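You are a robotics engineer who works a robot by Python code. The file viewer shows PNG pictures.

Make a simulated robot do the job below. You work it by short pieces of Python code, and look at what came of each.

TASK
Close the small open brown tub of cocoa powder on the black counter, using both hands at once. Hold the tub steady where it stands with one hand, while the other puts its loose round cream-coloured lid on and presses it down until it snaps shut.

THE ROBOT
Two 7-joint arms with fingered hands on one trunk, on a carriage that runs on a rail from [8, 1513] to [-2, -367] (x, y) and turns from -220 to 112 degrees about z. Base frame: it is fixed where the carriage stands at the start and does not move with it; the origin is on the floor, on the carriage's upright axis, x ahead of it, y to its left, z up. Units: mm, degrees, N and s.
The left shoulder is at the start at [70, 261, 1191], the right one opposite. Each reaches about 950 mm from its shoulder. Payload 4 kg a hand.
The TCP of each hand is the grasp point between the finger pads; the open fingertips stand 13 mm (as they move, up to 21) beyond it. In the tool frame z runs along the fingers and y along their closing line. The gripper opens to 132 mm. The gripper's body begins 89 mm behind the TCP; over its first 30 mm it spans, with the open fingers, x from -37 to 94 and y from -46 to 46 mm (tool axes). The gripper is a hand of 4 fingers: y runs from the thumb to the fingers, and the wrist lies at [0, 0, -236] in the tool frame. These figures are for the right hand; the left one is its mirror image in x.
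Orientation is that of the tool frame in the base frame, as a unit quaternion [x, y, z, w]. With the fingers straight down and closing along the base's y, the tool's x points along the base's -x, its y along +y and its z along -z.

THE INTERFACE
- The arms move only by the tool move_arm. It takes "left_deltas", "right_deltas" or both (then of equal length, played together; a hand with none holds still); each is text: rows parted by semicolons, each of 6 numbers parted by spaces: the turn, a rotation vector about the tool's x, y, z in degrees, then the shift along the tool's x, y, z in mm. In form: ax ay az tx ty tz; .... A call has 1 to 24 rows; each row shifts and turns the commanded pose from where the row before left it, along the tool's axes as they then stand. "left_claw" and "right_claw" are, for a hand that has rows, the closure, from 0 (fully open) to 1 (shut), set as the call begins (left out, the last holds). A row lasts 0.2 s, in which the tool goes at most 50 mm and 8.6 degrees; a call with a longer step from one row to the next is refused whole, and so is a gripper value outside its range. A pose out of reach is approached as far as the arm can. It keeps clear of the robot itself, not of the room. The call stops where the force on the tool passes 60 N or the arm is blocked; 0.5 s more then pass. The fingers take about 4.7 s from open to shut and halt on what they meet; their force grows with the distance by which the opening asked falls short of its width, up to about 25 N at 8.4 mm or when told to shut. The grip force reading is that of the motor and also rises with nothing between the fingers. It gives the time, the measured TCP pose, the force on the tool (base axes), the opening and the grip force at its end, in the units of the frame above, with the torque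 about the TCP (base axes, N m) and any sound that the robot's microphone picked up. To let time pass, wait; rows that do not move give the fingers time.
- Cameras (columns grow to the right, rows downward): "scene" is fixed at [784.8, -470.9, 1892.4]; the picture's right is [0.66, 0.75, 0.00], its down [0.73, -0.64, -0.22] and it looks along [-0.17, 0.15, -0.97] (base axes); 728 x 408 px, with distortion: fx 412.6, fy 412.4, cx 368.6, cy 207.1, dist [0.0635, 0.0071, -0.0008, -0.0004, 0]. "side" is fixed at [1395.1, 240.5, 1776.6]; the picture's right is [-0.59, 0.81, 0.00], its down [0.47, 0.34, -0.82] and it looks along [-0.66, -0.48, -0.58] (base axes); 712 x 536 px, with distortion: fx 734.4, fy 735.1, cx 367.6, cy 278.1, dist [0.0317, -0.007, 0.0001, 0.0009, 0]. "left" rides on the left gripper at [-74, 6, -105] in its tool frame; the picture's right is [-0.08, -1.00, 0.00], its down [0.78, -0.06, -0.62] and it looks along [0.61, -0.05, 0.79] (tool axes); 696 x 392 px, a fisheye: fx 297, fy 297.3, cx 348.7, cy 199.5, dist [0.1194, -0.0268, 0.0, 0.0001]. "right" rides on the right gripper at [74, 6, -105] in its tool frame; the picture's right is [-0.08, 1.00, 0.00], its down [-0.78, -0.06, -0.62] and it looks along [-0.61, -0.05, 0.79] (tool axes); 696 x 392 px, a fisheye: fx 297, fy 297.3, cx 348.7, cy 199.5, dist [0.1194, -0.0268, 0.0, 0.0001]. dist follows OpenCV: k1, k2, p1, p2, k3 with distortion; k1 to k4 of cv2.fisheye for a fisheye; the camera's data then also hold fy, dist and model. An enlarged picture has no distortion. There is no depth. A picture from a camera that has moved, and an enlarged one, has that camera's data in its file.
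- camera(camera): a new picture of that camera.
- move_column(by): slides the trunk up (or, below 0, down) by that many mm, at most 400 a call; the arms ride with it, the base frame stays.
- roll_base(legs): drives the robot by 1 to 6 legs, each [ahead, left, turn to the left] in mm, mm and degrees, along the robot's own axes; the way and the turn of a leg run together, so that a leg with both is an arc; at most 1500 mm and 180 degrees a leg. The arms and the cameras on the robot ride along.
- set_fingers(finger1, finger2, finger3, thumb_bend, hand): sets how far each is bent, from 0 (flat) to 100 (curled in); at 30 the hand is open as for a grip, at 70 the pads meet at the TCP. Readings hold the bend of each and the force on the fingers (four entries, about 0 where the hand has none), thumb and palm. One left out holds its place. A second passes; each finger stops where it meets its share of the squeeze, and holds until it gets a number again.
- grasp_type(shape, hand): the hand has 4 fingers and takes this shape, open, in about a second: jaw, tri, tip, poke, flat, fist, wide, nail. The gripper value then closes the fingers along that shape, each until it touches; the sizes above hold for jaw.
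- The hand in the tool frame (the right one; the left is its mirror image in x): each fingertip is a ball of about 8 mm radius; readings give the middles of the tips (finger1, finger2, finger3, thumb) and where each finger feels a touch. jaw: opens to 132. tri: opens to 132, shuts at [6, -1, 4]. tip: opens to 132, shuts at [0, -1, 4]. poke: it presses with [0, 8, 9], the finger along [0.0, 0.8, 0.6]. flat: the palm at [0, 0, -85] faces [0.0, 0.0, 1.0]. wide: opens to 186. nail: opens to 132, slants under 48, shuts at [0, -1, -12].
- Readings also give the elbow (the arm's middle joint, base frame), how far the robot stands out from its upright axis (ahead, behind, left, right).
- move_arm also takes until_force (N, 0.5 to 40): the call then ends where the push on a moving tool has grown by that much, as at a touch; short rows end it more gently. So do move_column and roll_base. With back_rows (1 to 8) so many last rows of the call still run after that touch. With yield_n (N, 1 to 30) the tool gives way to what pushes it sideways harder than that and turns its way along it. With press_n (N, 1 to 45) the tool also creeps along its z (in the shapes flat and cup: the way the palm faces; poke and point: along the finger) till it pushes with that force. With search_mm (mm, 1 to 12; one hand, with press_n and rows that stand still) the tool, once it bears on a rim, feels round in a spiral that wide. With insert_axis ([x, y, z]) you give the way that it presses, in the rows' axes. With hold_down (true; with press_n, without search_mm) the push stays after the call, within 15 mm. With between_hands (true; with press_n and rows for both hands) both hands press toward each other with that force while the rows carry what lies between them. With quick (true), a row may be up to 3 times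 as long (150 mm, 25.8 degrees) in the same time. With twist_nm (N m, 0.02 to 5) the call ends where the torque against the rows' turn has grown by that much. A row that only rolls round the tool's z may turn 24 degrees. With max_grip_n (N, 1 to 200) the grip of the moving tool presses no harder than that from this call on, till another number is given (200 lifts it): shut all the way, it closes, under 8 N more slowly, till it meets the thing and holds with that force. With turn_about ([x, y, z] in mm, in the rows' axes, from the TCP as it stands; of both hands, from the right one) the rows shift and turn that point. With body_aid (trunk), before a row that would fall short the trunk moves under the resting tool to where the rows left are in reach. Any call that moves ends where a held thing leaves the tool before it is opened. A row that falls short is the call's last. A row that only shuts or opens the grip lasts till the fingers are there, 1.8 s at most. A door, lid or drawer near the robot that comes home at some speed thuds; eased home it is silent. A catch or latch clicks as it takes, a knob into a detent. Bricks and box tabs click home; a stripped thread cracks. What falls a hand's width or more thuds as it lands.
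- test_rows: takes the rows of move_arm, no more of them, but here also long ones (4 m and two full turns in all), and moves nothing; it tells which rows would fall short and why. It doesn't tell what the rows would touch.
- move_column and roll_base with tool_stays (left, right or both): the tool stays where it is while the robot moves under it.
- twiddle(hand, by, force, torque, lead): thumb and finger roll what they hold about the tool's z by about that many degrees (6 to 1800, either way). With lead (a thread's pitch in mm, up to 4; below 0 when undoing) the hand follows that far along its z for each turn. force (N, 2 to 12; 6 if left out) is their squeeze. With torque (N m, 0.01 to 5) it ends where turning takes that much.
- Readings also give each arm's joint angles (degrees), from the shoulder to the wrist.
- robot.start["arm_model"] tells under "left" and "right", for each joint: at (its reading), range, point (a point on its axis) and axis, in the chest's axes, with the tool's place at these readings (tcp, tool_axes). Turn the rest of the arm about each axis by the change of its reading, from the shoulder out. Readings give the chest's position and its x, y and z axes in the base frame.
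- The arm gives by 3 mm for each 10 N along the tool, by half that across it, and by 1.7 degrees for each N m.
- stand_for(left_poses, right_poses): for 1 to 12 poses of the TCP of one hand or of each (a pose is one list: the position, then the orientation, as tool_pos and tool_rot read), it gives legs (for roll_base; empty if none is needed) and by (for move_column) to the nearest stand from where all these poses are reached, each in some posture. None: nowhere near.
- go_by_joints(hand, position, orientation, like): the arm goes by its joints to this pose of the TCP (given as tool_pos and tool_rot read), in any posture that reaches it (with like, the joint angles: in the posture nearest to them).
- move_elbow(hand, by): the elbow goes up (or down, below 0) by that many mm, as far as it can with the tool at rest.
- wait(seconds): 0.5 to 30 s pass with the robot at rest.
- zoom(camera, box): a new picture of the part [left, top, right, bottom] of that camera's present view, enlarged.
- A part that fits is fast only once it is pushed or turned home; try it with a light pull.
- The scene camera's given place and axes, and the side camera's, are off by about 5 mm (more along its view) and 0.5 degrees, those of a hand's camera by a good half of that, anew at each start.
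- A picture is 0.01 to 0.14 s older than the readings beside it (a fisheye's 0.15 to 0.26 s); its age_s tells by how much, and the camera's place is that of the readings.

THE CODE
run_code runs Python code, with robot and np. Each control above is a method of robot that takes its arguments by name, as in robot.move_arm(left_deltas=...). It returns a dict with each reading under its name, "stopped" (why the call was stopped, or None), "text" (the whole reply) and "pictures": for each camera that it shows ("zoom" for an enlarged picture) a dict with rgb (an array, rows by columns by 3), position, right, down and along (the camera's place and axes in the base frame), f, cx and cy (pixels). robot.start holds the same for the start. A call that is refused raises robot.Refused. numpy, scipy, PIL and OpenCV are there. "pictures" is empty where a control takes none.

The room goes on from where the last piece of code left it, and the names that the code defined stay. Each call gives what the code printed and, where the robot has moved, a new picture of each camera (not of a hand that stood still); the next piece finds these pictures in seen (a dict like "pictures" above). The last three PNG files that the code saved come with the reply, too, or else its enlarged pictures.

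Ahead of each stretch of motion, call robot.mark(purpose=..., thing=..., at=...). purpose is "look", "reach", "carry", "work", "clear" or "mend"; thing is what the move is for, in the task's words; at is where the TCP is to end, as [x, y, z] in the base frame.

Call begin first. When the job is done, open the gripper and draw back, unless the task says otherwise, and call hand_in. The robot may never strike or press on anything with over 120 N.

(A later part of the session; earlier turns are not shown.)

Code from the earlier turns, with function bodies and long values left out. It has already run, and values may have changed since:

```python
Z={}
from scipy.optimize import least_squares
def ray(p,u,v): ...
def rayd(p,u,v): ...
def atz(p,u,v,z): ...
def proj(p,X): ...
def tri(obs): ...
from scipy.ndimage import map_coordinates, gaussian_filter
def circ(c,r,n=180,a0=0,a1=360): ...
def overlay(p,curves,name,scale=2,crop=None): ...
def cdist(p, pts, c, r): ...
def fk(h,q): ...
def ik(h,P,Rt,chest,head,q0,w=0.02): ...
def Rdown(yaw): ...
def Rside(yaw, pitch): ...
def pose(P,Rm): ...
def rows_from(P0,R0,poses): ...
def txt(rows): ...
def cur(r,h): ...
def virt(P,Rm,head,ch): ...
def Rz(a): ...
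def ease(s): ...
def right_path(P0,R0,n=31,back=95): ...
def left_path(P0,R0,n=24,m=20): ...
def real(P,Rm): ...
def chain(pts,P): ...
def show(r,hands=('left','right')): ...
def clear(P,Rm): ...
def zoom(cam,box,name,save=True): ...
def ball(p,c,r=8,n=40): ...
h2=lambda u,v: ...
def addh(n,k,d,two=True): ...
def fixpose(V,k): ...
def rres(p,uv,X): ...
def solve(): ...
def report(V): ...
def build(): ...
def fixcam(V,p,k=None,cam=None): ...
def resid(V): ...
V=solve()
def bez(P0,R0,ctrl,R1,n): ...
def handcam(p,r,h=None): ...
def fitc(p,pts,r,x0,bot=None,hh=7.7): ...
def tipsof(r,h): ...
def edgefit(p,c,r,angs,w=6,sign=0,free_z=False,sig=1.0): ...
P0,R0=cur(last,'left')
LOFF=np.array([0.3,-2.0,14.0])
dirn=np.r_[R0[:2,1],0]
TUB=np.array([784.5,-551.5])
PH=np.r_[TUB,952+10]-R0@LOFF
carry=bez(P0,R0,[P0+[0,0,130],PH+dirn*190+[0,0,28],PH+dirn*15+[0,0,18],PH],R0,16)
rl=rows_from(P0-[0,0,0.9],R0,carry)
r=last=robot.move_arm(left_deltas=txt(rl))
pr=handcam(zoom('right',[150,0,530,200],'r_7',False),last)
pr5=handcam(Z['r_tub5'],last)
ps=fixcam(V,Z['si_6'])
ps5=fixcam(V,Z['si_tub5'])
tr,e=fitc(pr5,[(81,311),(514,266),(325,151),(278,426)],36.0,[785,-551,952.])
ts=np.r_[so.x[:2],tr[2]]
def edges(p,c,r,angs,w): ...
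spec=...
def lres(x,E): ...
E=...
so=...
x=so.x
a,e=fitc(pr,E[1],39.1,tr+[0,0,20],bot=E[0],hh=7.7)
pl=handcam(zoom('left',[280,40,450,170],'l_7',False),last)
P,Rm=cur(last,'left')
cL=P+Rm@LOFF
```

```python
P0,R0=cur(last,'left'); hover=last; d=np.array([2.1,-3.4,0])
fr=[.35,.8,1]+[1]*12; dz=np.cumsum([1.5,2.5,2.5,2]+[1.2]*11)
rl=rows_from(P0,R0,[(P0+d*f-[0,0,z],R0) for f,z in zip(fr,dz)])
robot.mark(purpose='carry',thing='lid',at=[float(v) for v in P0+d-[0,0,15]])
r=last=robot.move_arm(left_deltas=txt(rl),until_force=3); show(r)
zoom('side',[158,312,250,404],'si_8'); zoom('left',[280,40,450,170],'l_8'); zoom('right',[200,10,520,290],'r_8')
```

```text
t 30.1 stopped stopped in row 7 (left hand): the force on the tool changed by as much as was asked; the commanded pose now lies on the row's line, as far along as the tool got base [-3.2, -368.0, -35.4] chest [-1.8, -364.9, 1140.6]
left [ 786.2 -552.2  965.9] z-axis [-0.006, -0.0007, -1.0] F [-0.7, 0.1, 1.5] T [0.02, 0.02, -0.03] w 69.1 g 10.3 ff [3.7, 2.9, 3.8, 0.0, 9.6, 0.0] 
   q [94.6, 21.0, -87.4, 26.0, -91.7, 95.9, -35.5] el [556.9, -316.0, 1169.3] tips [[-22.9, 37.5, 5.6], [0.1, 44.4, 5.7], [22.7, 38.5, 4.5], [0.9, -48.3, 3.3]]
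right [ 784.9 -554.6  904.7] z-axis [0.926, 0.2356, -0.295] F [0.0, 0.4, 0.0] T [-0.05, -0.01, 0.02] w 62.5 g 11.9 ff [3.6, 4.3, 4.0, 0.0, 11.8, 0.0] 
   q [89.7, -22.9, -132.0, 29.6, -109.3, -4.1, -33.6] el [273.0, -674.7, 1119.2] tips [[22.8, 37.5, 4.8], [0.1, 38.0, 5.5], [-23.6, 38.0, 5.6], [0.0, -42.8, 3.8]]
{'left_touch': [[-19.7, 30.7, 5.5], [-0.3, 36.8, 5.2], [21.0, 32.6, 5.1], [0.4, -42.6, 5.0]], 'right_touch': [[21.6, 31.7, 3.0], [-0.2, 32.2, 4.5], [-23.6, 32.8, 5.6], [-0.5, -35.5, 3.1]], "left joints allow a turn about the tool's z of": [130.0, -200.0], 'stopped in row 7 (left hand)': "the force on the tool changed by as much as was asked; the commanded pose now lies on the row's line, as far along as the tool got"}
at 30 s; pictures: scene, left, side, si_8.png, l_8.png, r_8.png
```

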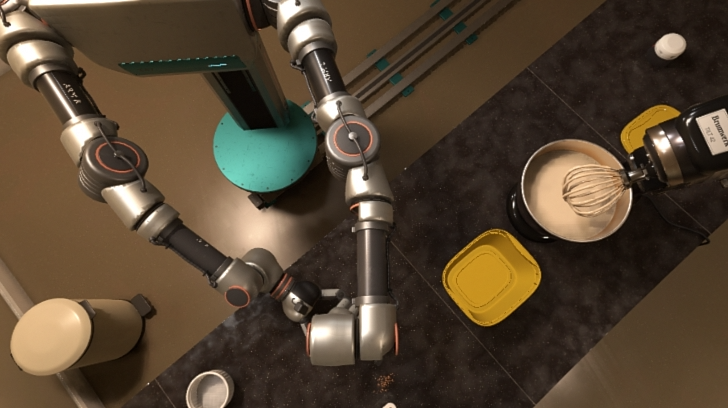

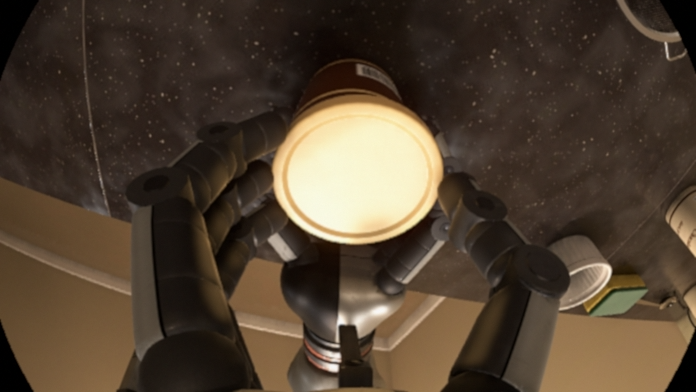

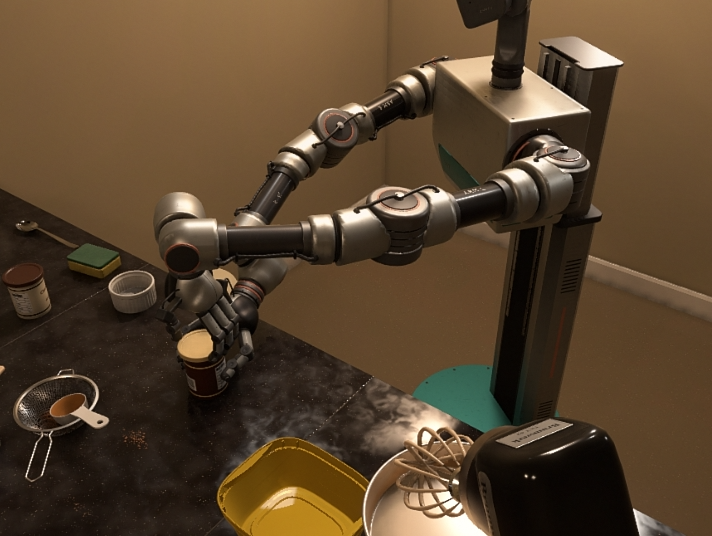

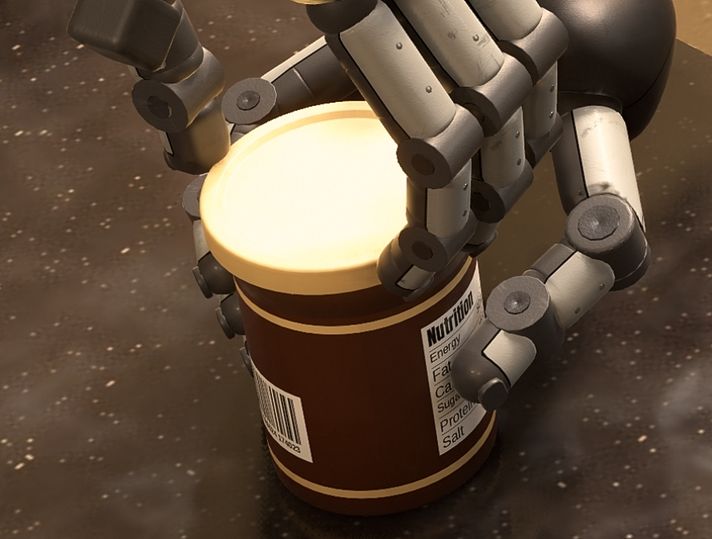

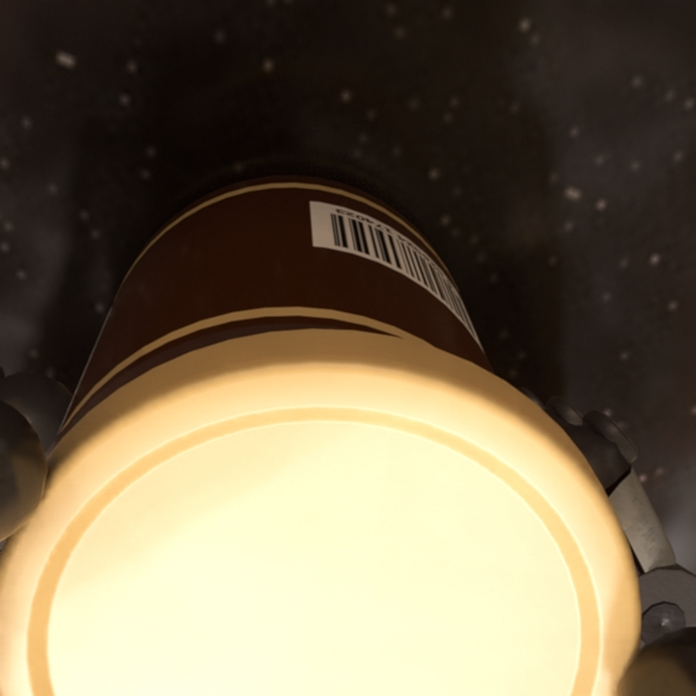

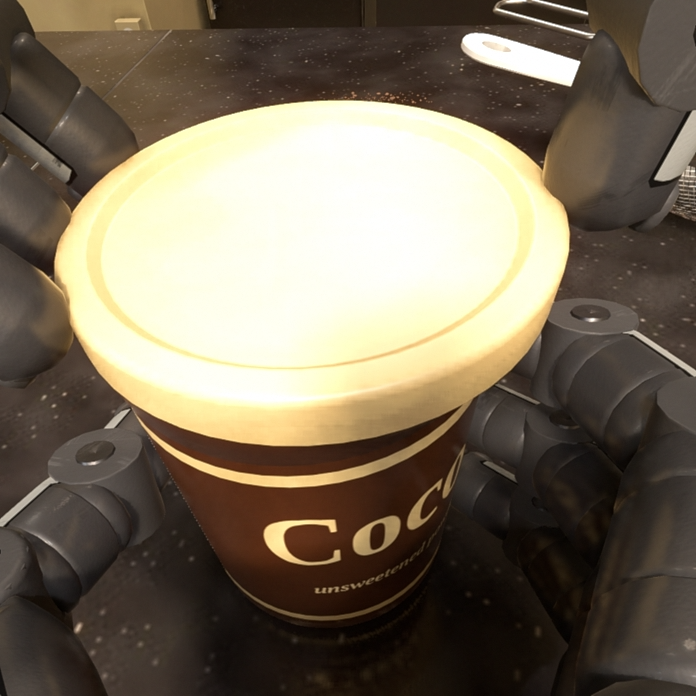

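```python
def lidoff(pr,ps,x0,draw=True):
    x=np.array(x0,float); out=[]
    for p,t,ab,at_,ws in ((pr,tr,np.arange(146,245,4),np.r_[np.arange(-55,50,4)],(16,6,4)),(ps,ts,np.arange(-20,60,3),np.r_[np.arange(215,265,3),np.arange(300,325,3)],(8,5,4))):
        y=x.copy()
        for w in ws:
            Eb=edges(p,t+y,39.1,ab,w);Et=edges(p,t+y+[0,0,7.7],39.1,at_,w)
            g=lambda c:[np.linalg.norm(atz(p,u,v,t[2]+x[2])[:2]-t[:2]-c[:2])-c[2] for u,v in Eb]+[np.linalg.norm(atz(p,u,v,t[2]+x[2]+7.7)[:2]-t[:2]-c[:2])-c[2] for u,v in Et]+[(c[2]-39.1)*(30 if p is ps else 0)]
            s=least_squares(g,[*y[:2],39.1],loss='cauchy',f_scale=.3);y[:2]=s.x[:2]
        print(p['cam'],'dz',x[2],s.x,np.median(abs(s.fun))); out.append(y)
        if draw: overlay(p,[circ(t,36),circ(t+y,s.x[2]),circ(t+y+[0,0,7.7],s.x[2])],'o_'+p['cam'],scale=2)
    return out
pr=handcam(Z['r_8'],hover); ps=fixcam(V,Z['si_8'])
lidoff(pr,ps,[.5,-1,-1],False); lidoff(pr,ps,[.5,-1,0])
```

```text
right dz -1.0 [ 3.06 -0.64 39.77] 0.1707897341013478
side dz -1.0 [-0.43 -4.08 39.1 ] 0.12043450082249763
right dz 0.0 [ 0.88 -1.41 39.41] 0.16293594129458455
side dz 0.0 [ 0.25 -3.07 39.1 ] 0.12289172413165872
at 30 s; pictures: o_right.png, o_side.png
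```

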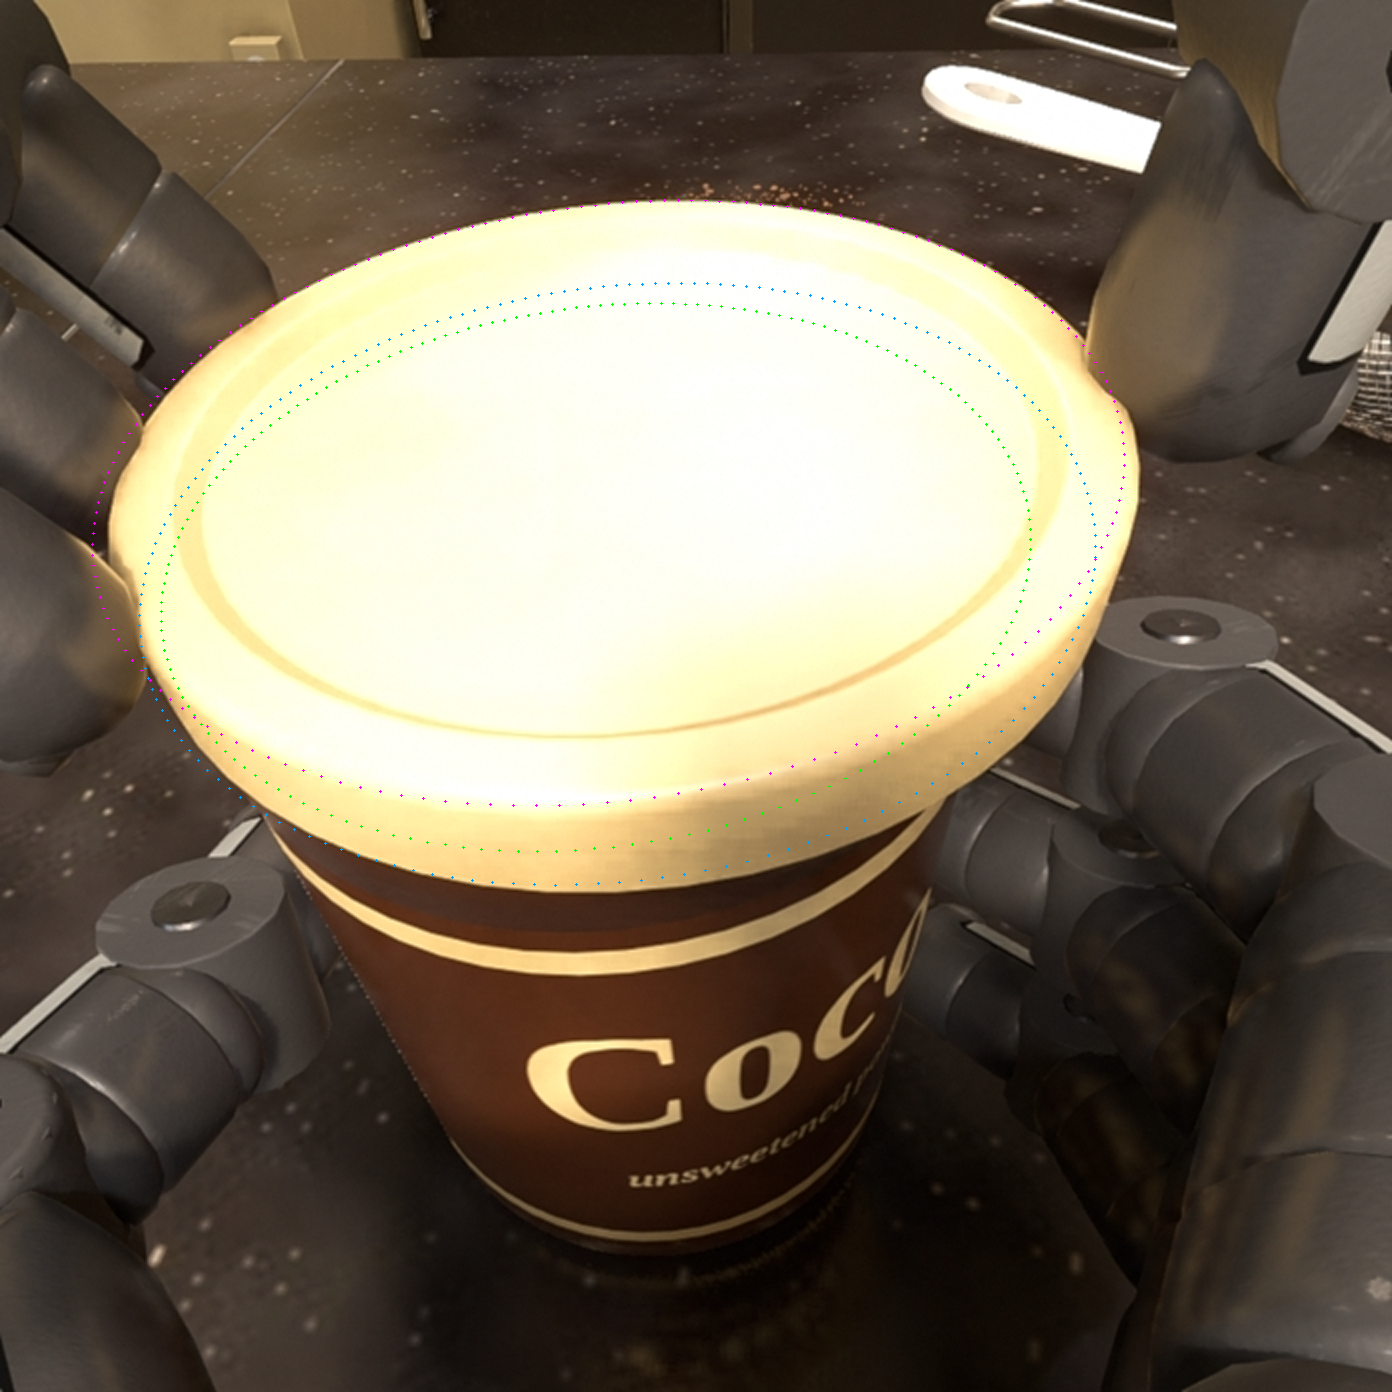

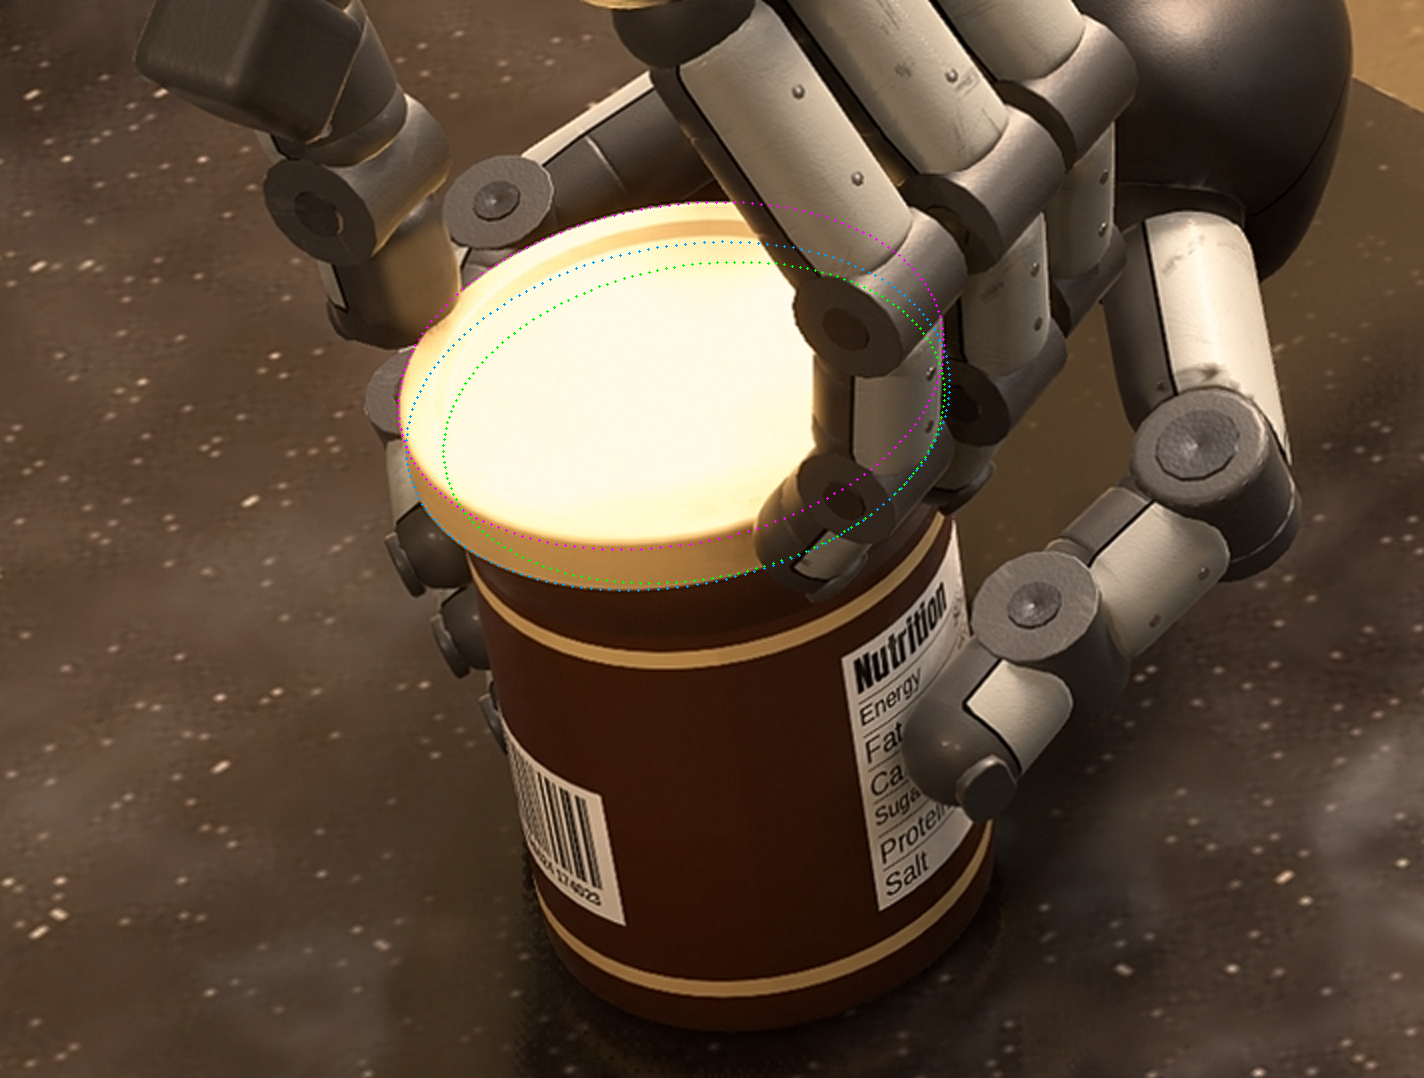

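```python
P0,R0=cur(last,'left'); touch=last; d=np.array([-0.5,2.7,0])
fr=[.55,1,1]+[1]*10; dz=np.cumsum([-.3,0,.3]+[1.0]*10)
rl=rows_from(P0,R0,[(P0+d*f-[0,0,z],R0) for f,z in zip(fr,dz)])
robot.mark(purpose='carry',thing='lid',at=[float(v) for v in P0+d-[0,0,4]])
r=last=robot.move_arm(left_deltas=txt(rl),until_force=5); show(r)
zoom('side',[158,312,250,404],'si_9',False); zoom('left',[280,40,450,170],'l_9'); zoom('right',[200,10,520,290],'r_9',False)
pr=handcam(Z['r_9'],hover); ps=fixcam(V,Z['si_9']); lidoff(pr,ps,[0,0,r['left_tool_pos'][2]-P0[2]])
```

```text
t 33.0 stopped stopped in row 12 (left hand): the force on the tool changed by as much as was asked; the commanded pose now lies on the row's line, as far along as the tool got base [-3.2, -368.0, -35.4] chest [-1.9, -364.9, 1140.6]
left [ 784.  -549.1  961.9] z-axis [-0.0057, -0.0027, -1.0] F [-0.2, 1.1, 1.3] T [-0.05, -0.01, 0.0] w 69.1 g 10.3 ff [3.8, 2.9, 3.9, 0.0, 10.4, 0.1] 
   q [94.1, 22.1, -87.3, 28.0, -91.7, 95.5, -34.7] el [559.0, -307.8, 1169.3] tips [[-22.9, 37.5, 5.6], [0.1, 44.4, 5.7], [22.3, 37.4, 5.1], [0.9, -48.3, 3.3]]
right [ 784.8 -554.6  904.8] z-axis [0.9266, 0.2347, -0.2937] F [0.1, -0.1, 0.0] T [-0.02, 0.03, 0.0] w 62.5 g 12.2 ff [3.6, 4.2, 3.8, 0.0, 11.9, 0.1] 
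   q [89.7, -22.9, -131.9, 29.7, -109.3, -4.1, -33.6] el [273.0, -674.7, 1119.2] tips [[22.8, 37.5, 4.8], [0.1, 38.0, 5.5], [-23.6, 38.0, 5.6], [0.0, -42.8, 3.8]]
{'left_touch': [[-19.6, 30.4, 5.2], [-0.5, 36.3, 4.9], [21.5, 32.9, 4.9], [-0.3, -42.0, 6.1]], 'right_touch': [[21.8, 32.0, 3.4], [0.5, 32.2, 4.4], [-23.4, 31.6, 5.0], [0.3, -36.5, 2.5]], "left joints allow a turn about the tool's z of": [130.0, -200.0], 'stopped in row 12 (left hand)': "the force on the tool changed by as much as was asked; the commanded pose now lies on the row's line, as far along as the tool got"}
right dz -4.0 [ 0.09  0.71 39.45] 0.12616204256896424
side dz -4.0 [-0.13  0.05 39.1 ] 0.12501155807349207
at 33 s; pictures: scene, left, side, l_9.png, o_right.png, o_side.png
```

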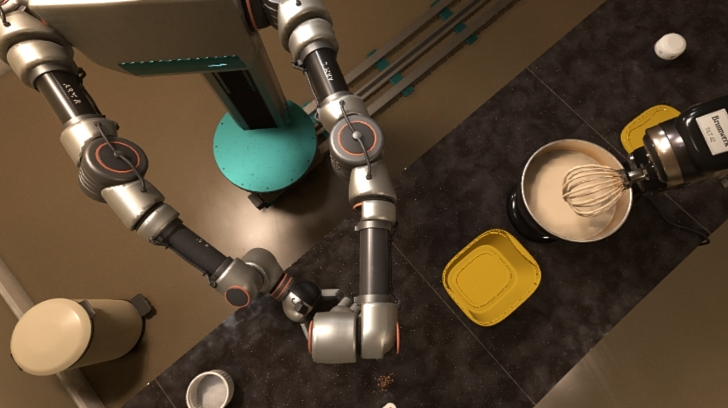

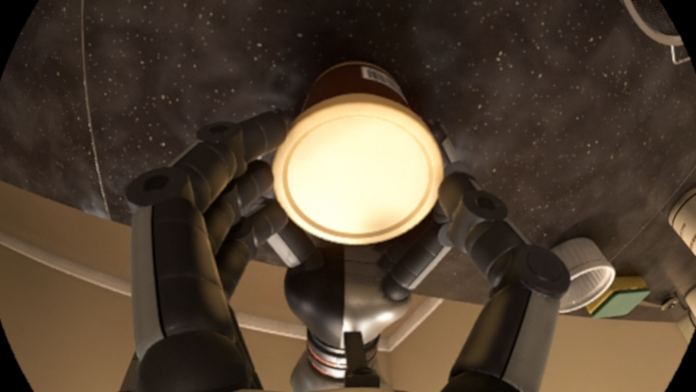

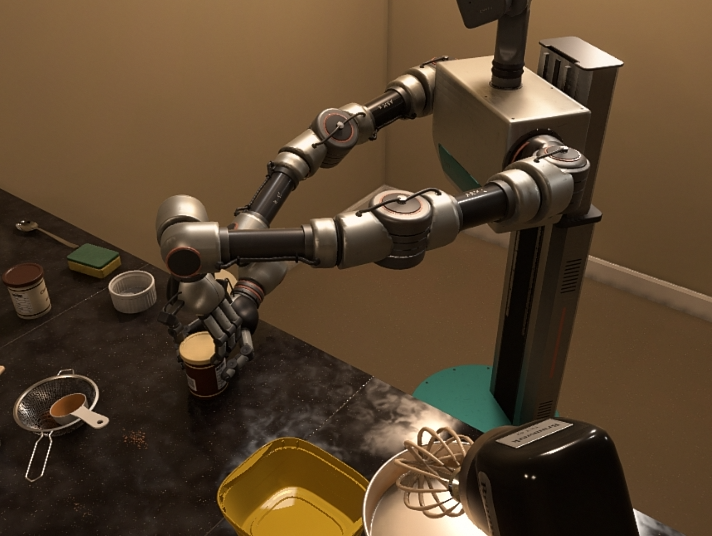

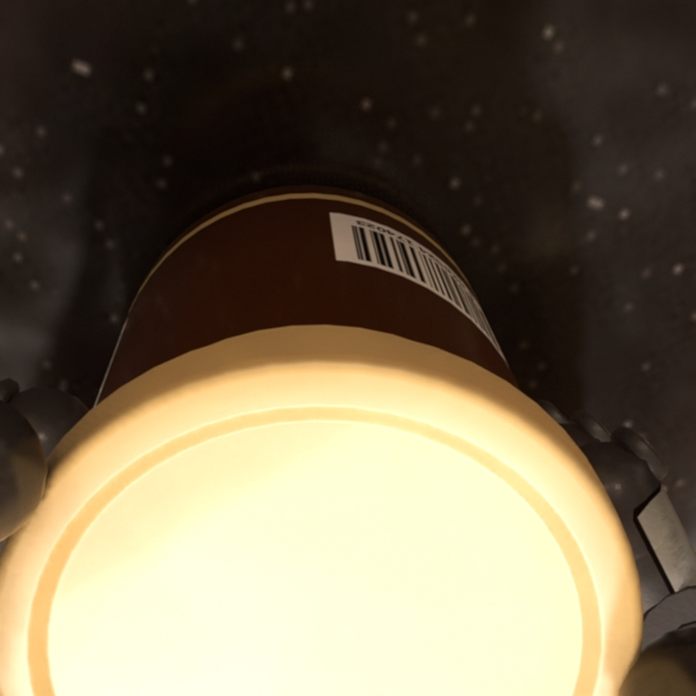

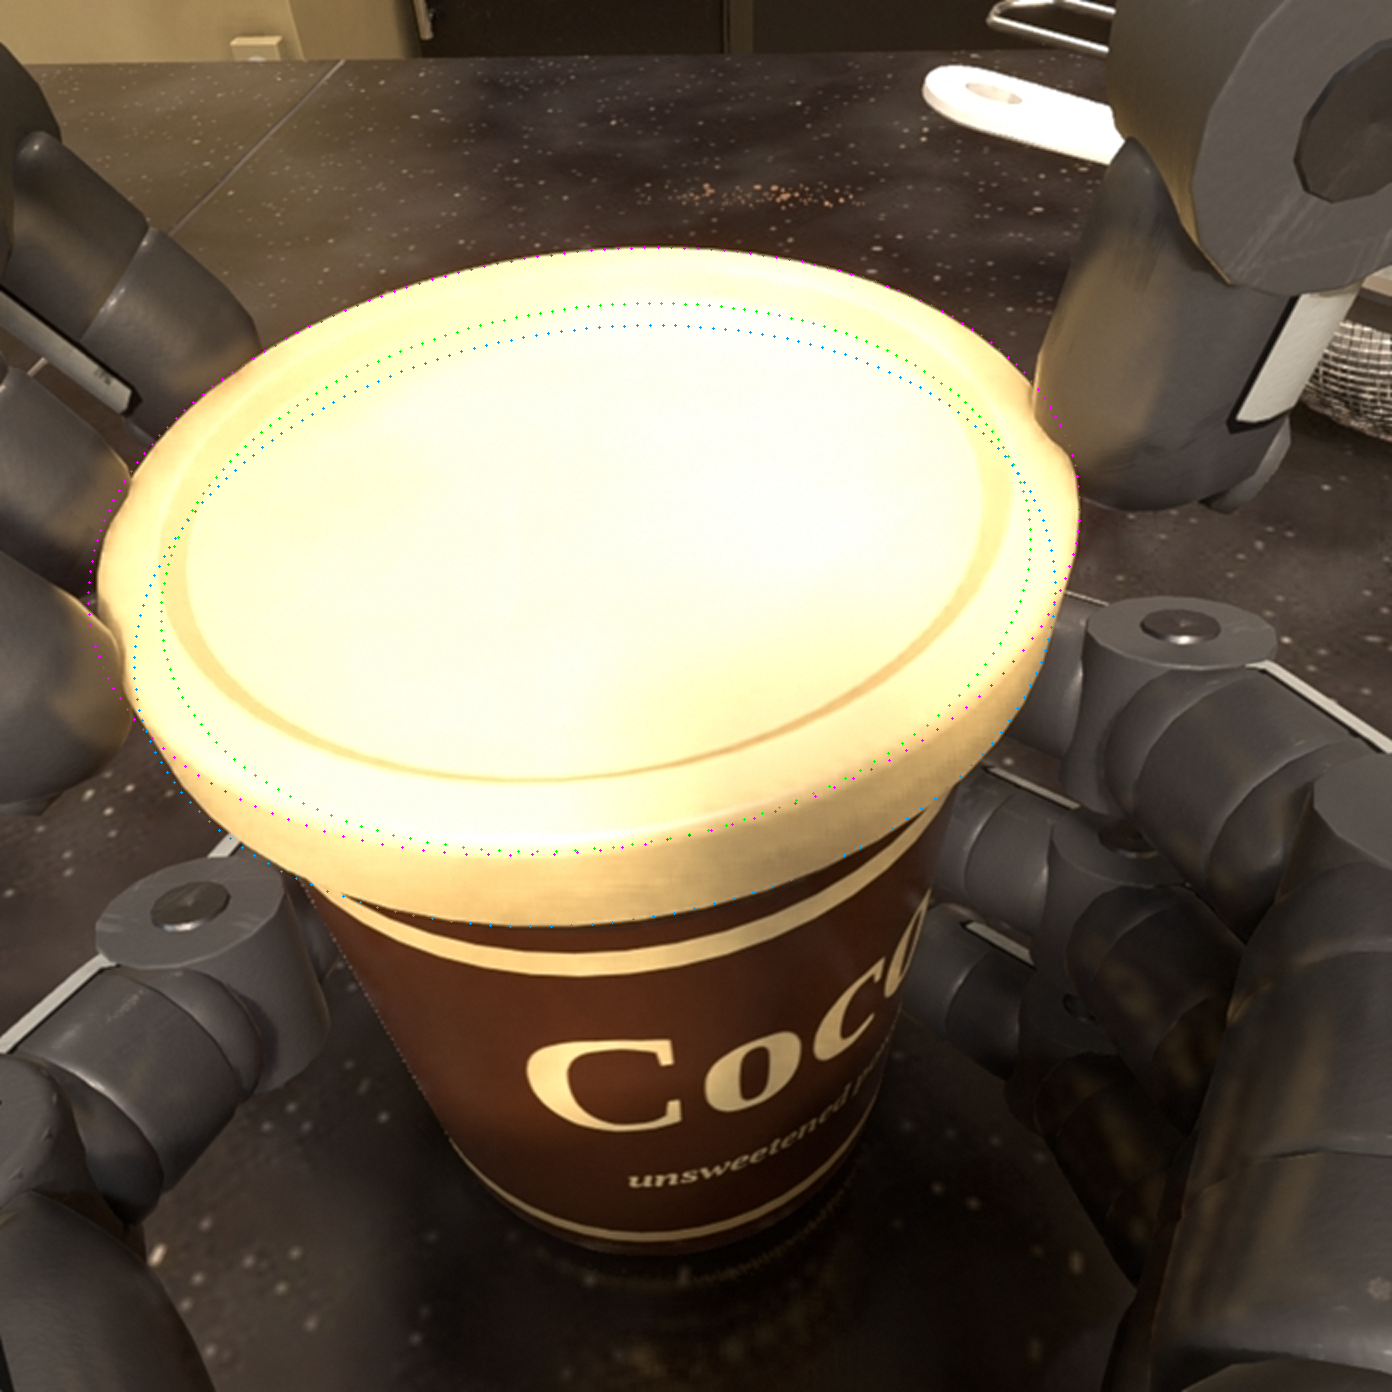

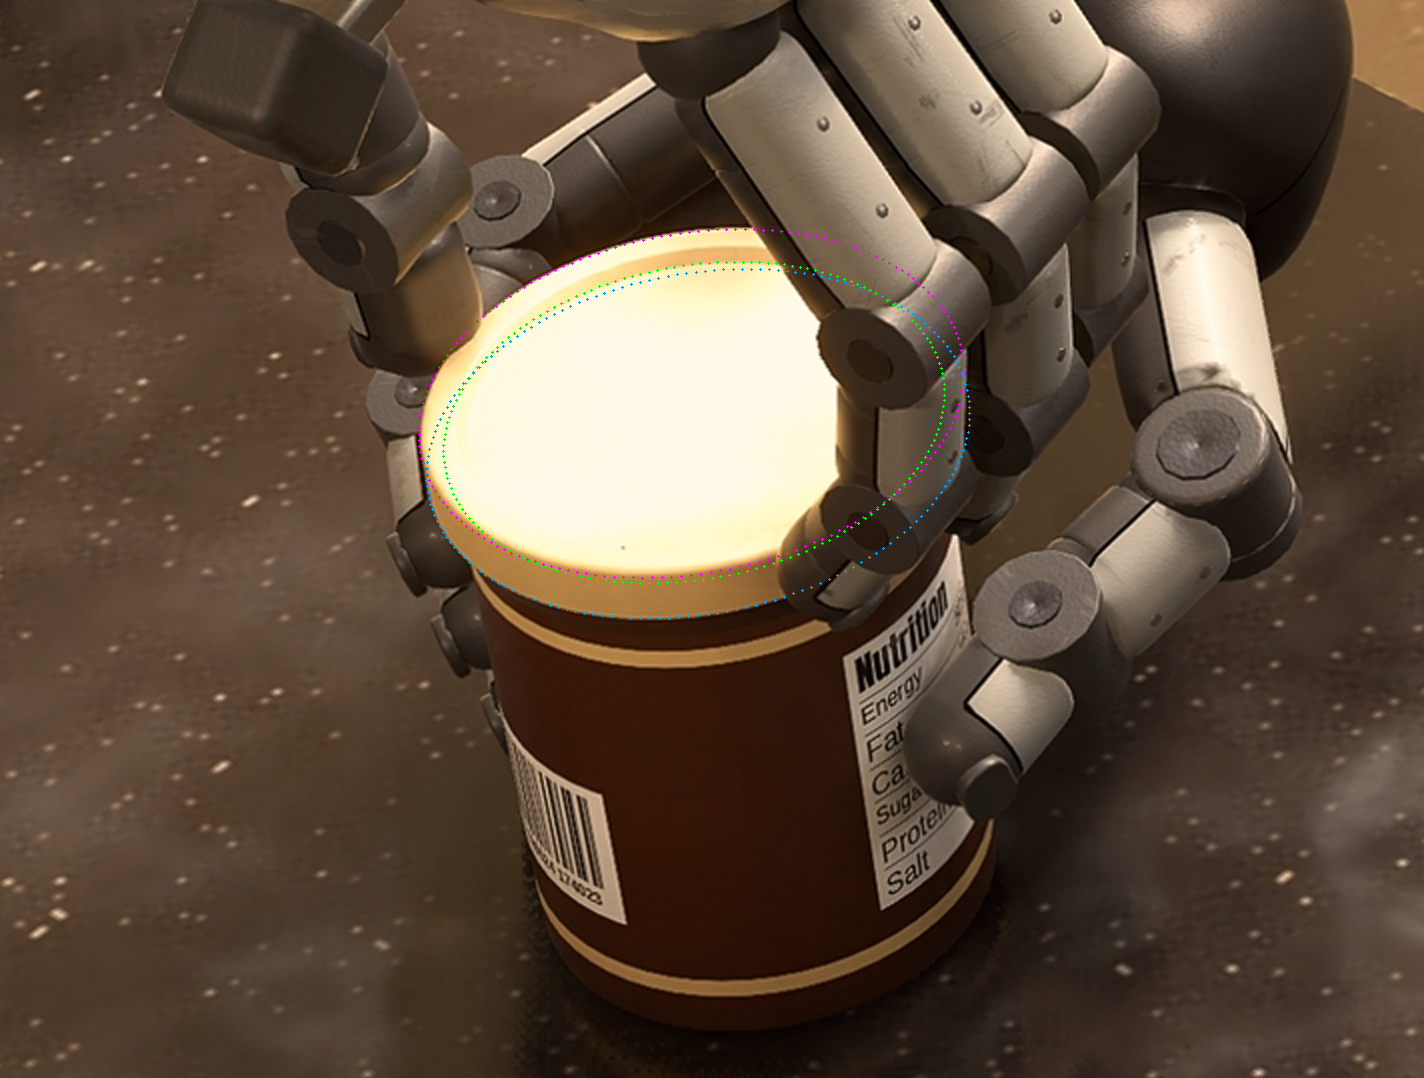

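```python
P0,R0=cur(last,'left'); seat=last
dz=np.cumsum([.3,.7]+[1.2]*10)
rl=rows_from(P0,R0,[(P0-[0,0,z],R0) for z in dz])
robot.mark(purpose='work',thing='lid',at=[float(v) for v in P0-[0,0,3]])
r=last=robot.move_arm(left_deltas=txt(rl),left_claw=1,max_grip_n=24,until_force=30); show(r); print([l for l in r['text'].split('\n') if 'sound' in l or 'click' in l or 'snap' in l or 'heard' in l])
zoom('side',[158,312,250,404],'si_10',False); zoom('right',[200,10,520,290],'r_10',False)
pr=handcam(Z['r_10'],hover); ps=fixcam(V,Z['si_10']); lidoff(pr,ps,[0,0,-4],False); lidoff(pr,ps,[0,0,-6.5])
```

```text
t 35.8 stopped None base [-3.2, -368.0, -35.4] chest [-4.8, -363.3, 1140.3]
left [ 782.9 -549.2  962.7] z-axis [0.0043, -0.0337, -0.9994] F [-2.0, 6.2, 29.0] T [-0.74, -0.23, 0.05] w 57.0 g 24.3 ff [9.5, 9.5, 9.7, 0.0, 31.8, 0.0] 
   q [93.7, 23.6, -86.6, 30.5, -91.2, 94.1, -33.4] el [562.5, -297.4, 1165.6] tips [[-23.0, 31.8, 5.7], [0.4, 38.8, 4.7], [22.8, 34.6, 5.3], [0.1, -39.9, 2.1]]
right [ 783.3 -555.3  905.4] z-axis [0.9263, 0.2357, -0.2938] F [7.5, -4.1, -0.1] T [0.29, 0.07, 0.07] w 62.9 g 11.8 ff [5.6, 5.6, 4.9, 0.0, 9.3, 0.0] 
   q [89.8, -23.0, -132.8, 29.6, -109.4, -4.6, -32.2] el [273.0, -674.7, 1119.2] tips [[22.7, 39.2, 4.9], [0.1, 39.1, 4.3], [-23.6, 38.0, 5.6], [0.1, -42.3, 2.3]]
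{'left_touch': [[-21.0, 28.4, 4.0], [0.5, 34.5, 5.4], [21.3, 29.0, 5.1], [-0.8, -40.9, 9.2]], 'right_touch': [[23.1, 34.0, 2.3], [0.0, 33.0, 5.5], [-23.2, 32.9, 4.9], [0.6, -34.8, 2.8]], "left joints allow a turn about the tool's z of": [130.0, -200.0], 'heard': 'snap'}
['heard: snap']
right dz -4.0 [-1.64 -1.01 39.19] 0.5100720116737918
side dz -4.0 [-0.81 -2.23 39.1 ] 0.3756656634993192
right dz -6.5 [ 3.08  2.33 39.73] 0.14690383582440347
side dz -6.5 [ 1.53  2.43 39.1 ] 0.24733801387525745
at 37 s; pictures: scene, left, side, o_right.png, o_side.png
```

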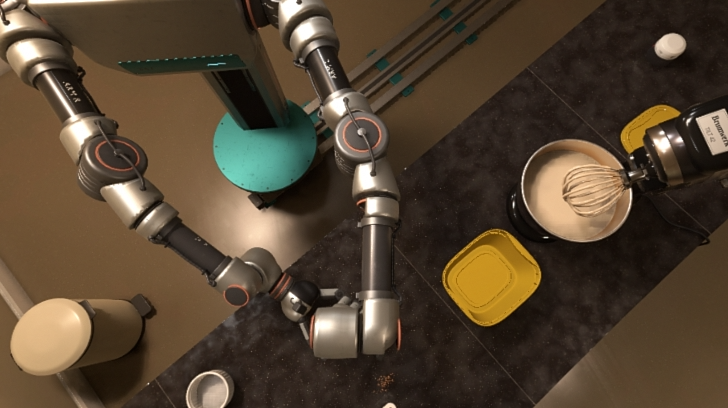

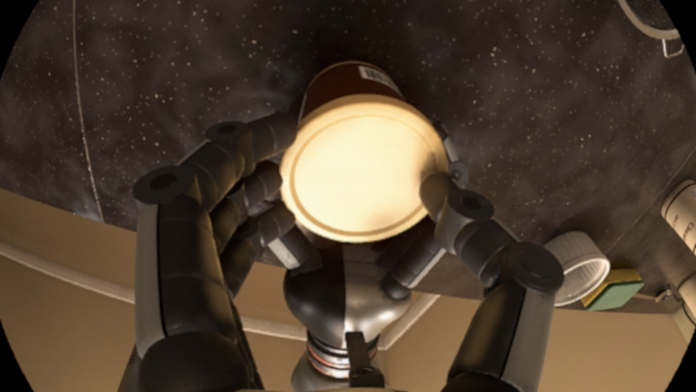

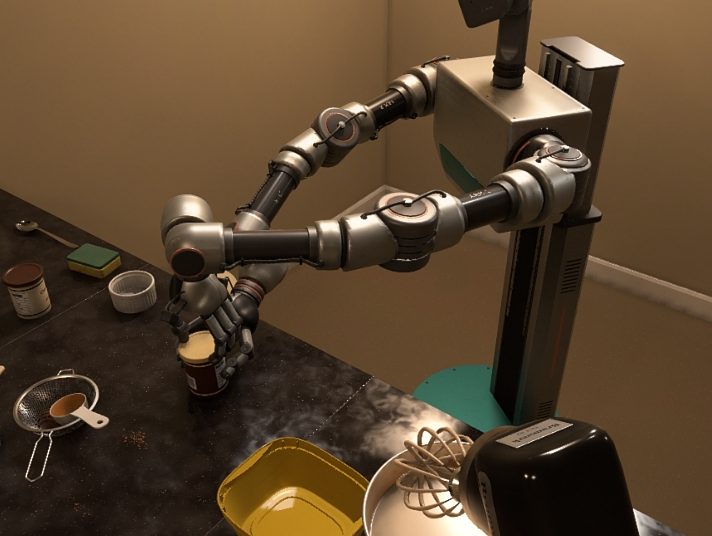

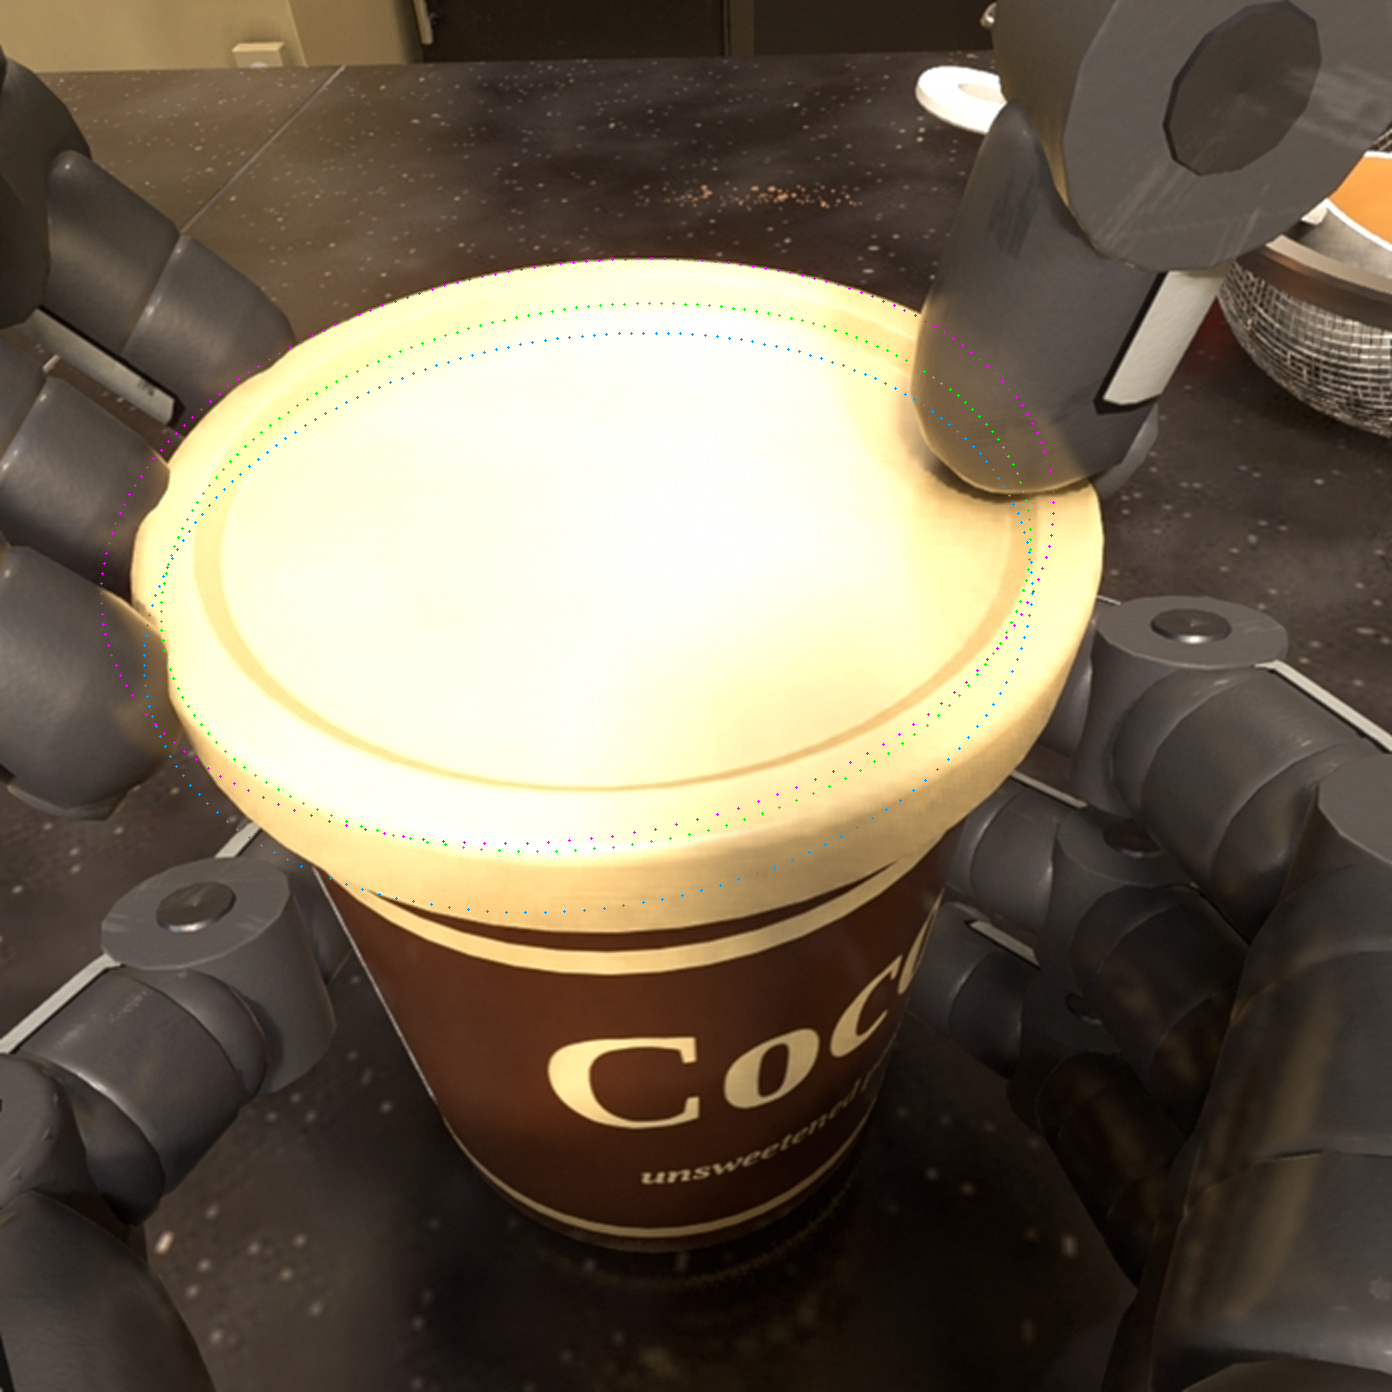

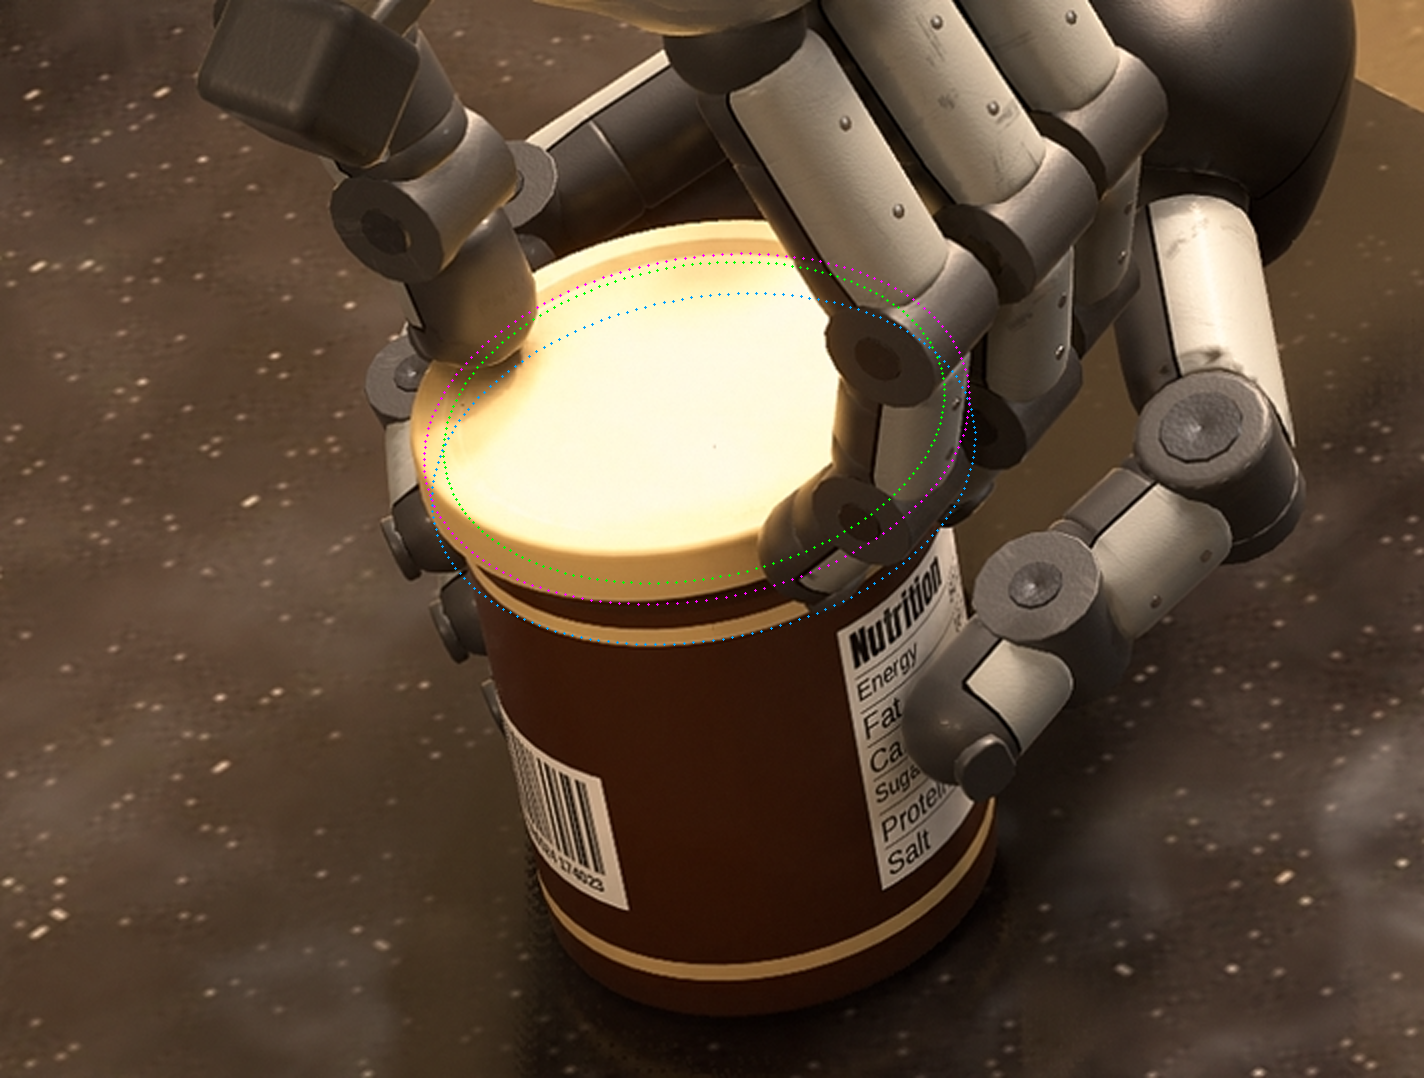

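```python
P0,R0=cur(seat,'left')
dz=np.cumsum([2,4,3.5,1.7,0])
rl=rows_from(P0,R0,[(P0+[0,0,z],R0) for z in dz])
robot.mark(purpose='work',thing='lid',at=[float(v) for v in P0-[0,0,1.8]])
r=last=robot.move_arm(left_deltas=txt(rl),left_claw=0.35,max_grip_n=8); show(r)
zoom('side',[158,312,250,404],'si_11'); zoom('right',[200,10,520,290],'r_11'); zoom('left',[200,50,510,280],'l_11')
```

```text
t 38.2 stopped None base [-3.2, -368.0, -35.4] chest [-1.7, -365.4, 1139.5]
left [ 786.4 -550.7  957.5] z-axis [-0.0035, -0.0045, -1.0] F [0.0, 0.4, 0.1] T [0.02, 0.0, -0.04] w 87.6 g 0.1 ff [0.0, 0.0, 0.0, 0.1, 0.0, 0.1] 
   q [93.8, 22.1, -87.3, 27.9, -91.6, 95.2, -34.7] el [558.9, -305.8, 1165.9] tips [[-22.7, 51.7, 4.9], [0.0, 52.0, 4.9], [23.0, 50.8, 5.3], [0.8, -60.8, 3.3]]
right [ 785.2 -555.5  904.6] z-axis [0.926, 0.236, -0.2946] F [0.9, 0.5, 0.0] T [-0.03, 0.02, 0.03] w 62.5 g 11.5 ff [3.6, 4.4, 4.1, 0.0, 12.4, 0.0] 
   q [89.9, -22.9, -131.9, 29.8, -109.3, -4.1, -33.4] el [271.7, -677.3, 1120.7] tips [[23.2, 37.6, 5.3], [-0.1, 37.9, 4.3], [-23.6, 38.0, 5.6], [0.1, -43.0, 3.7]]
{'right_touch': [[22.1, 32.1, 3.5], [-0.1, 31.9, 5.2], [-23.4, 32.5, 4.7], [0.0, -35.3, 3.2]], "left joints allow a turn about the tool's z of": [130.0, -200.0]}
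at 38 s; pictures: scene, left, side, si_11.png, r_11.png, l_11.png
```

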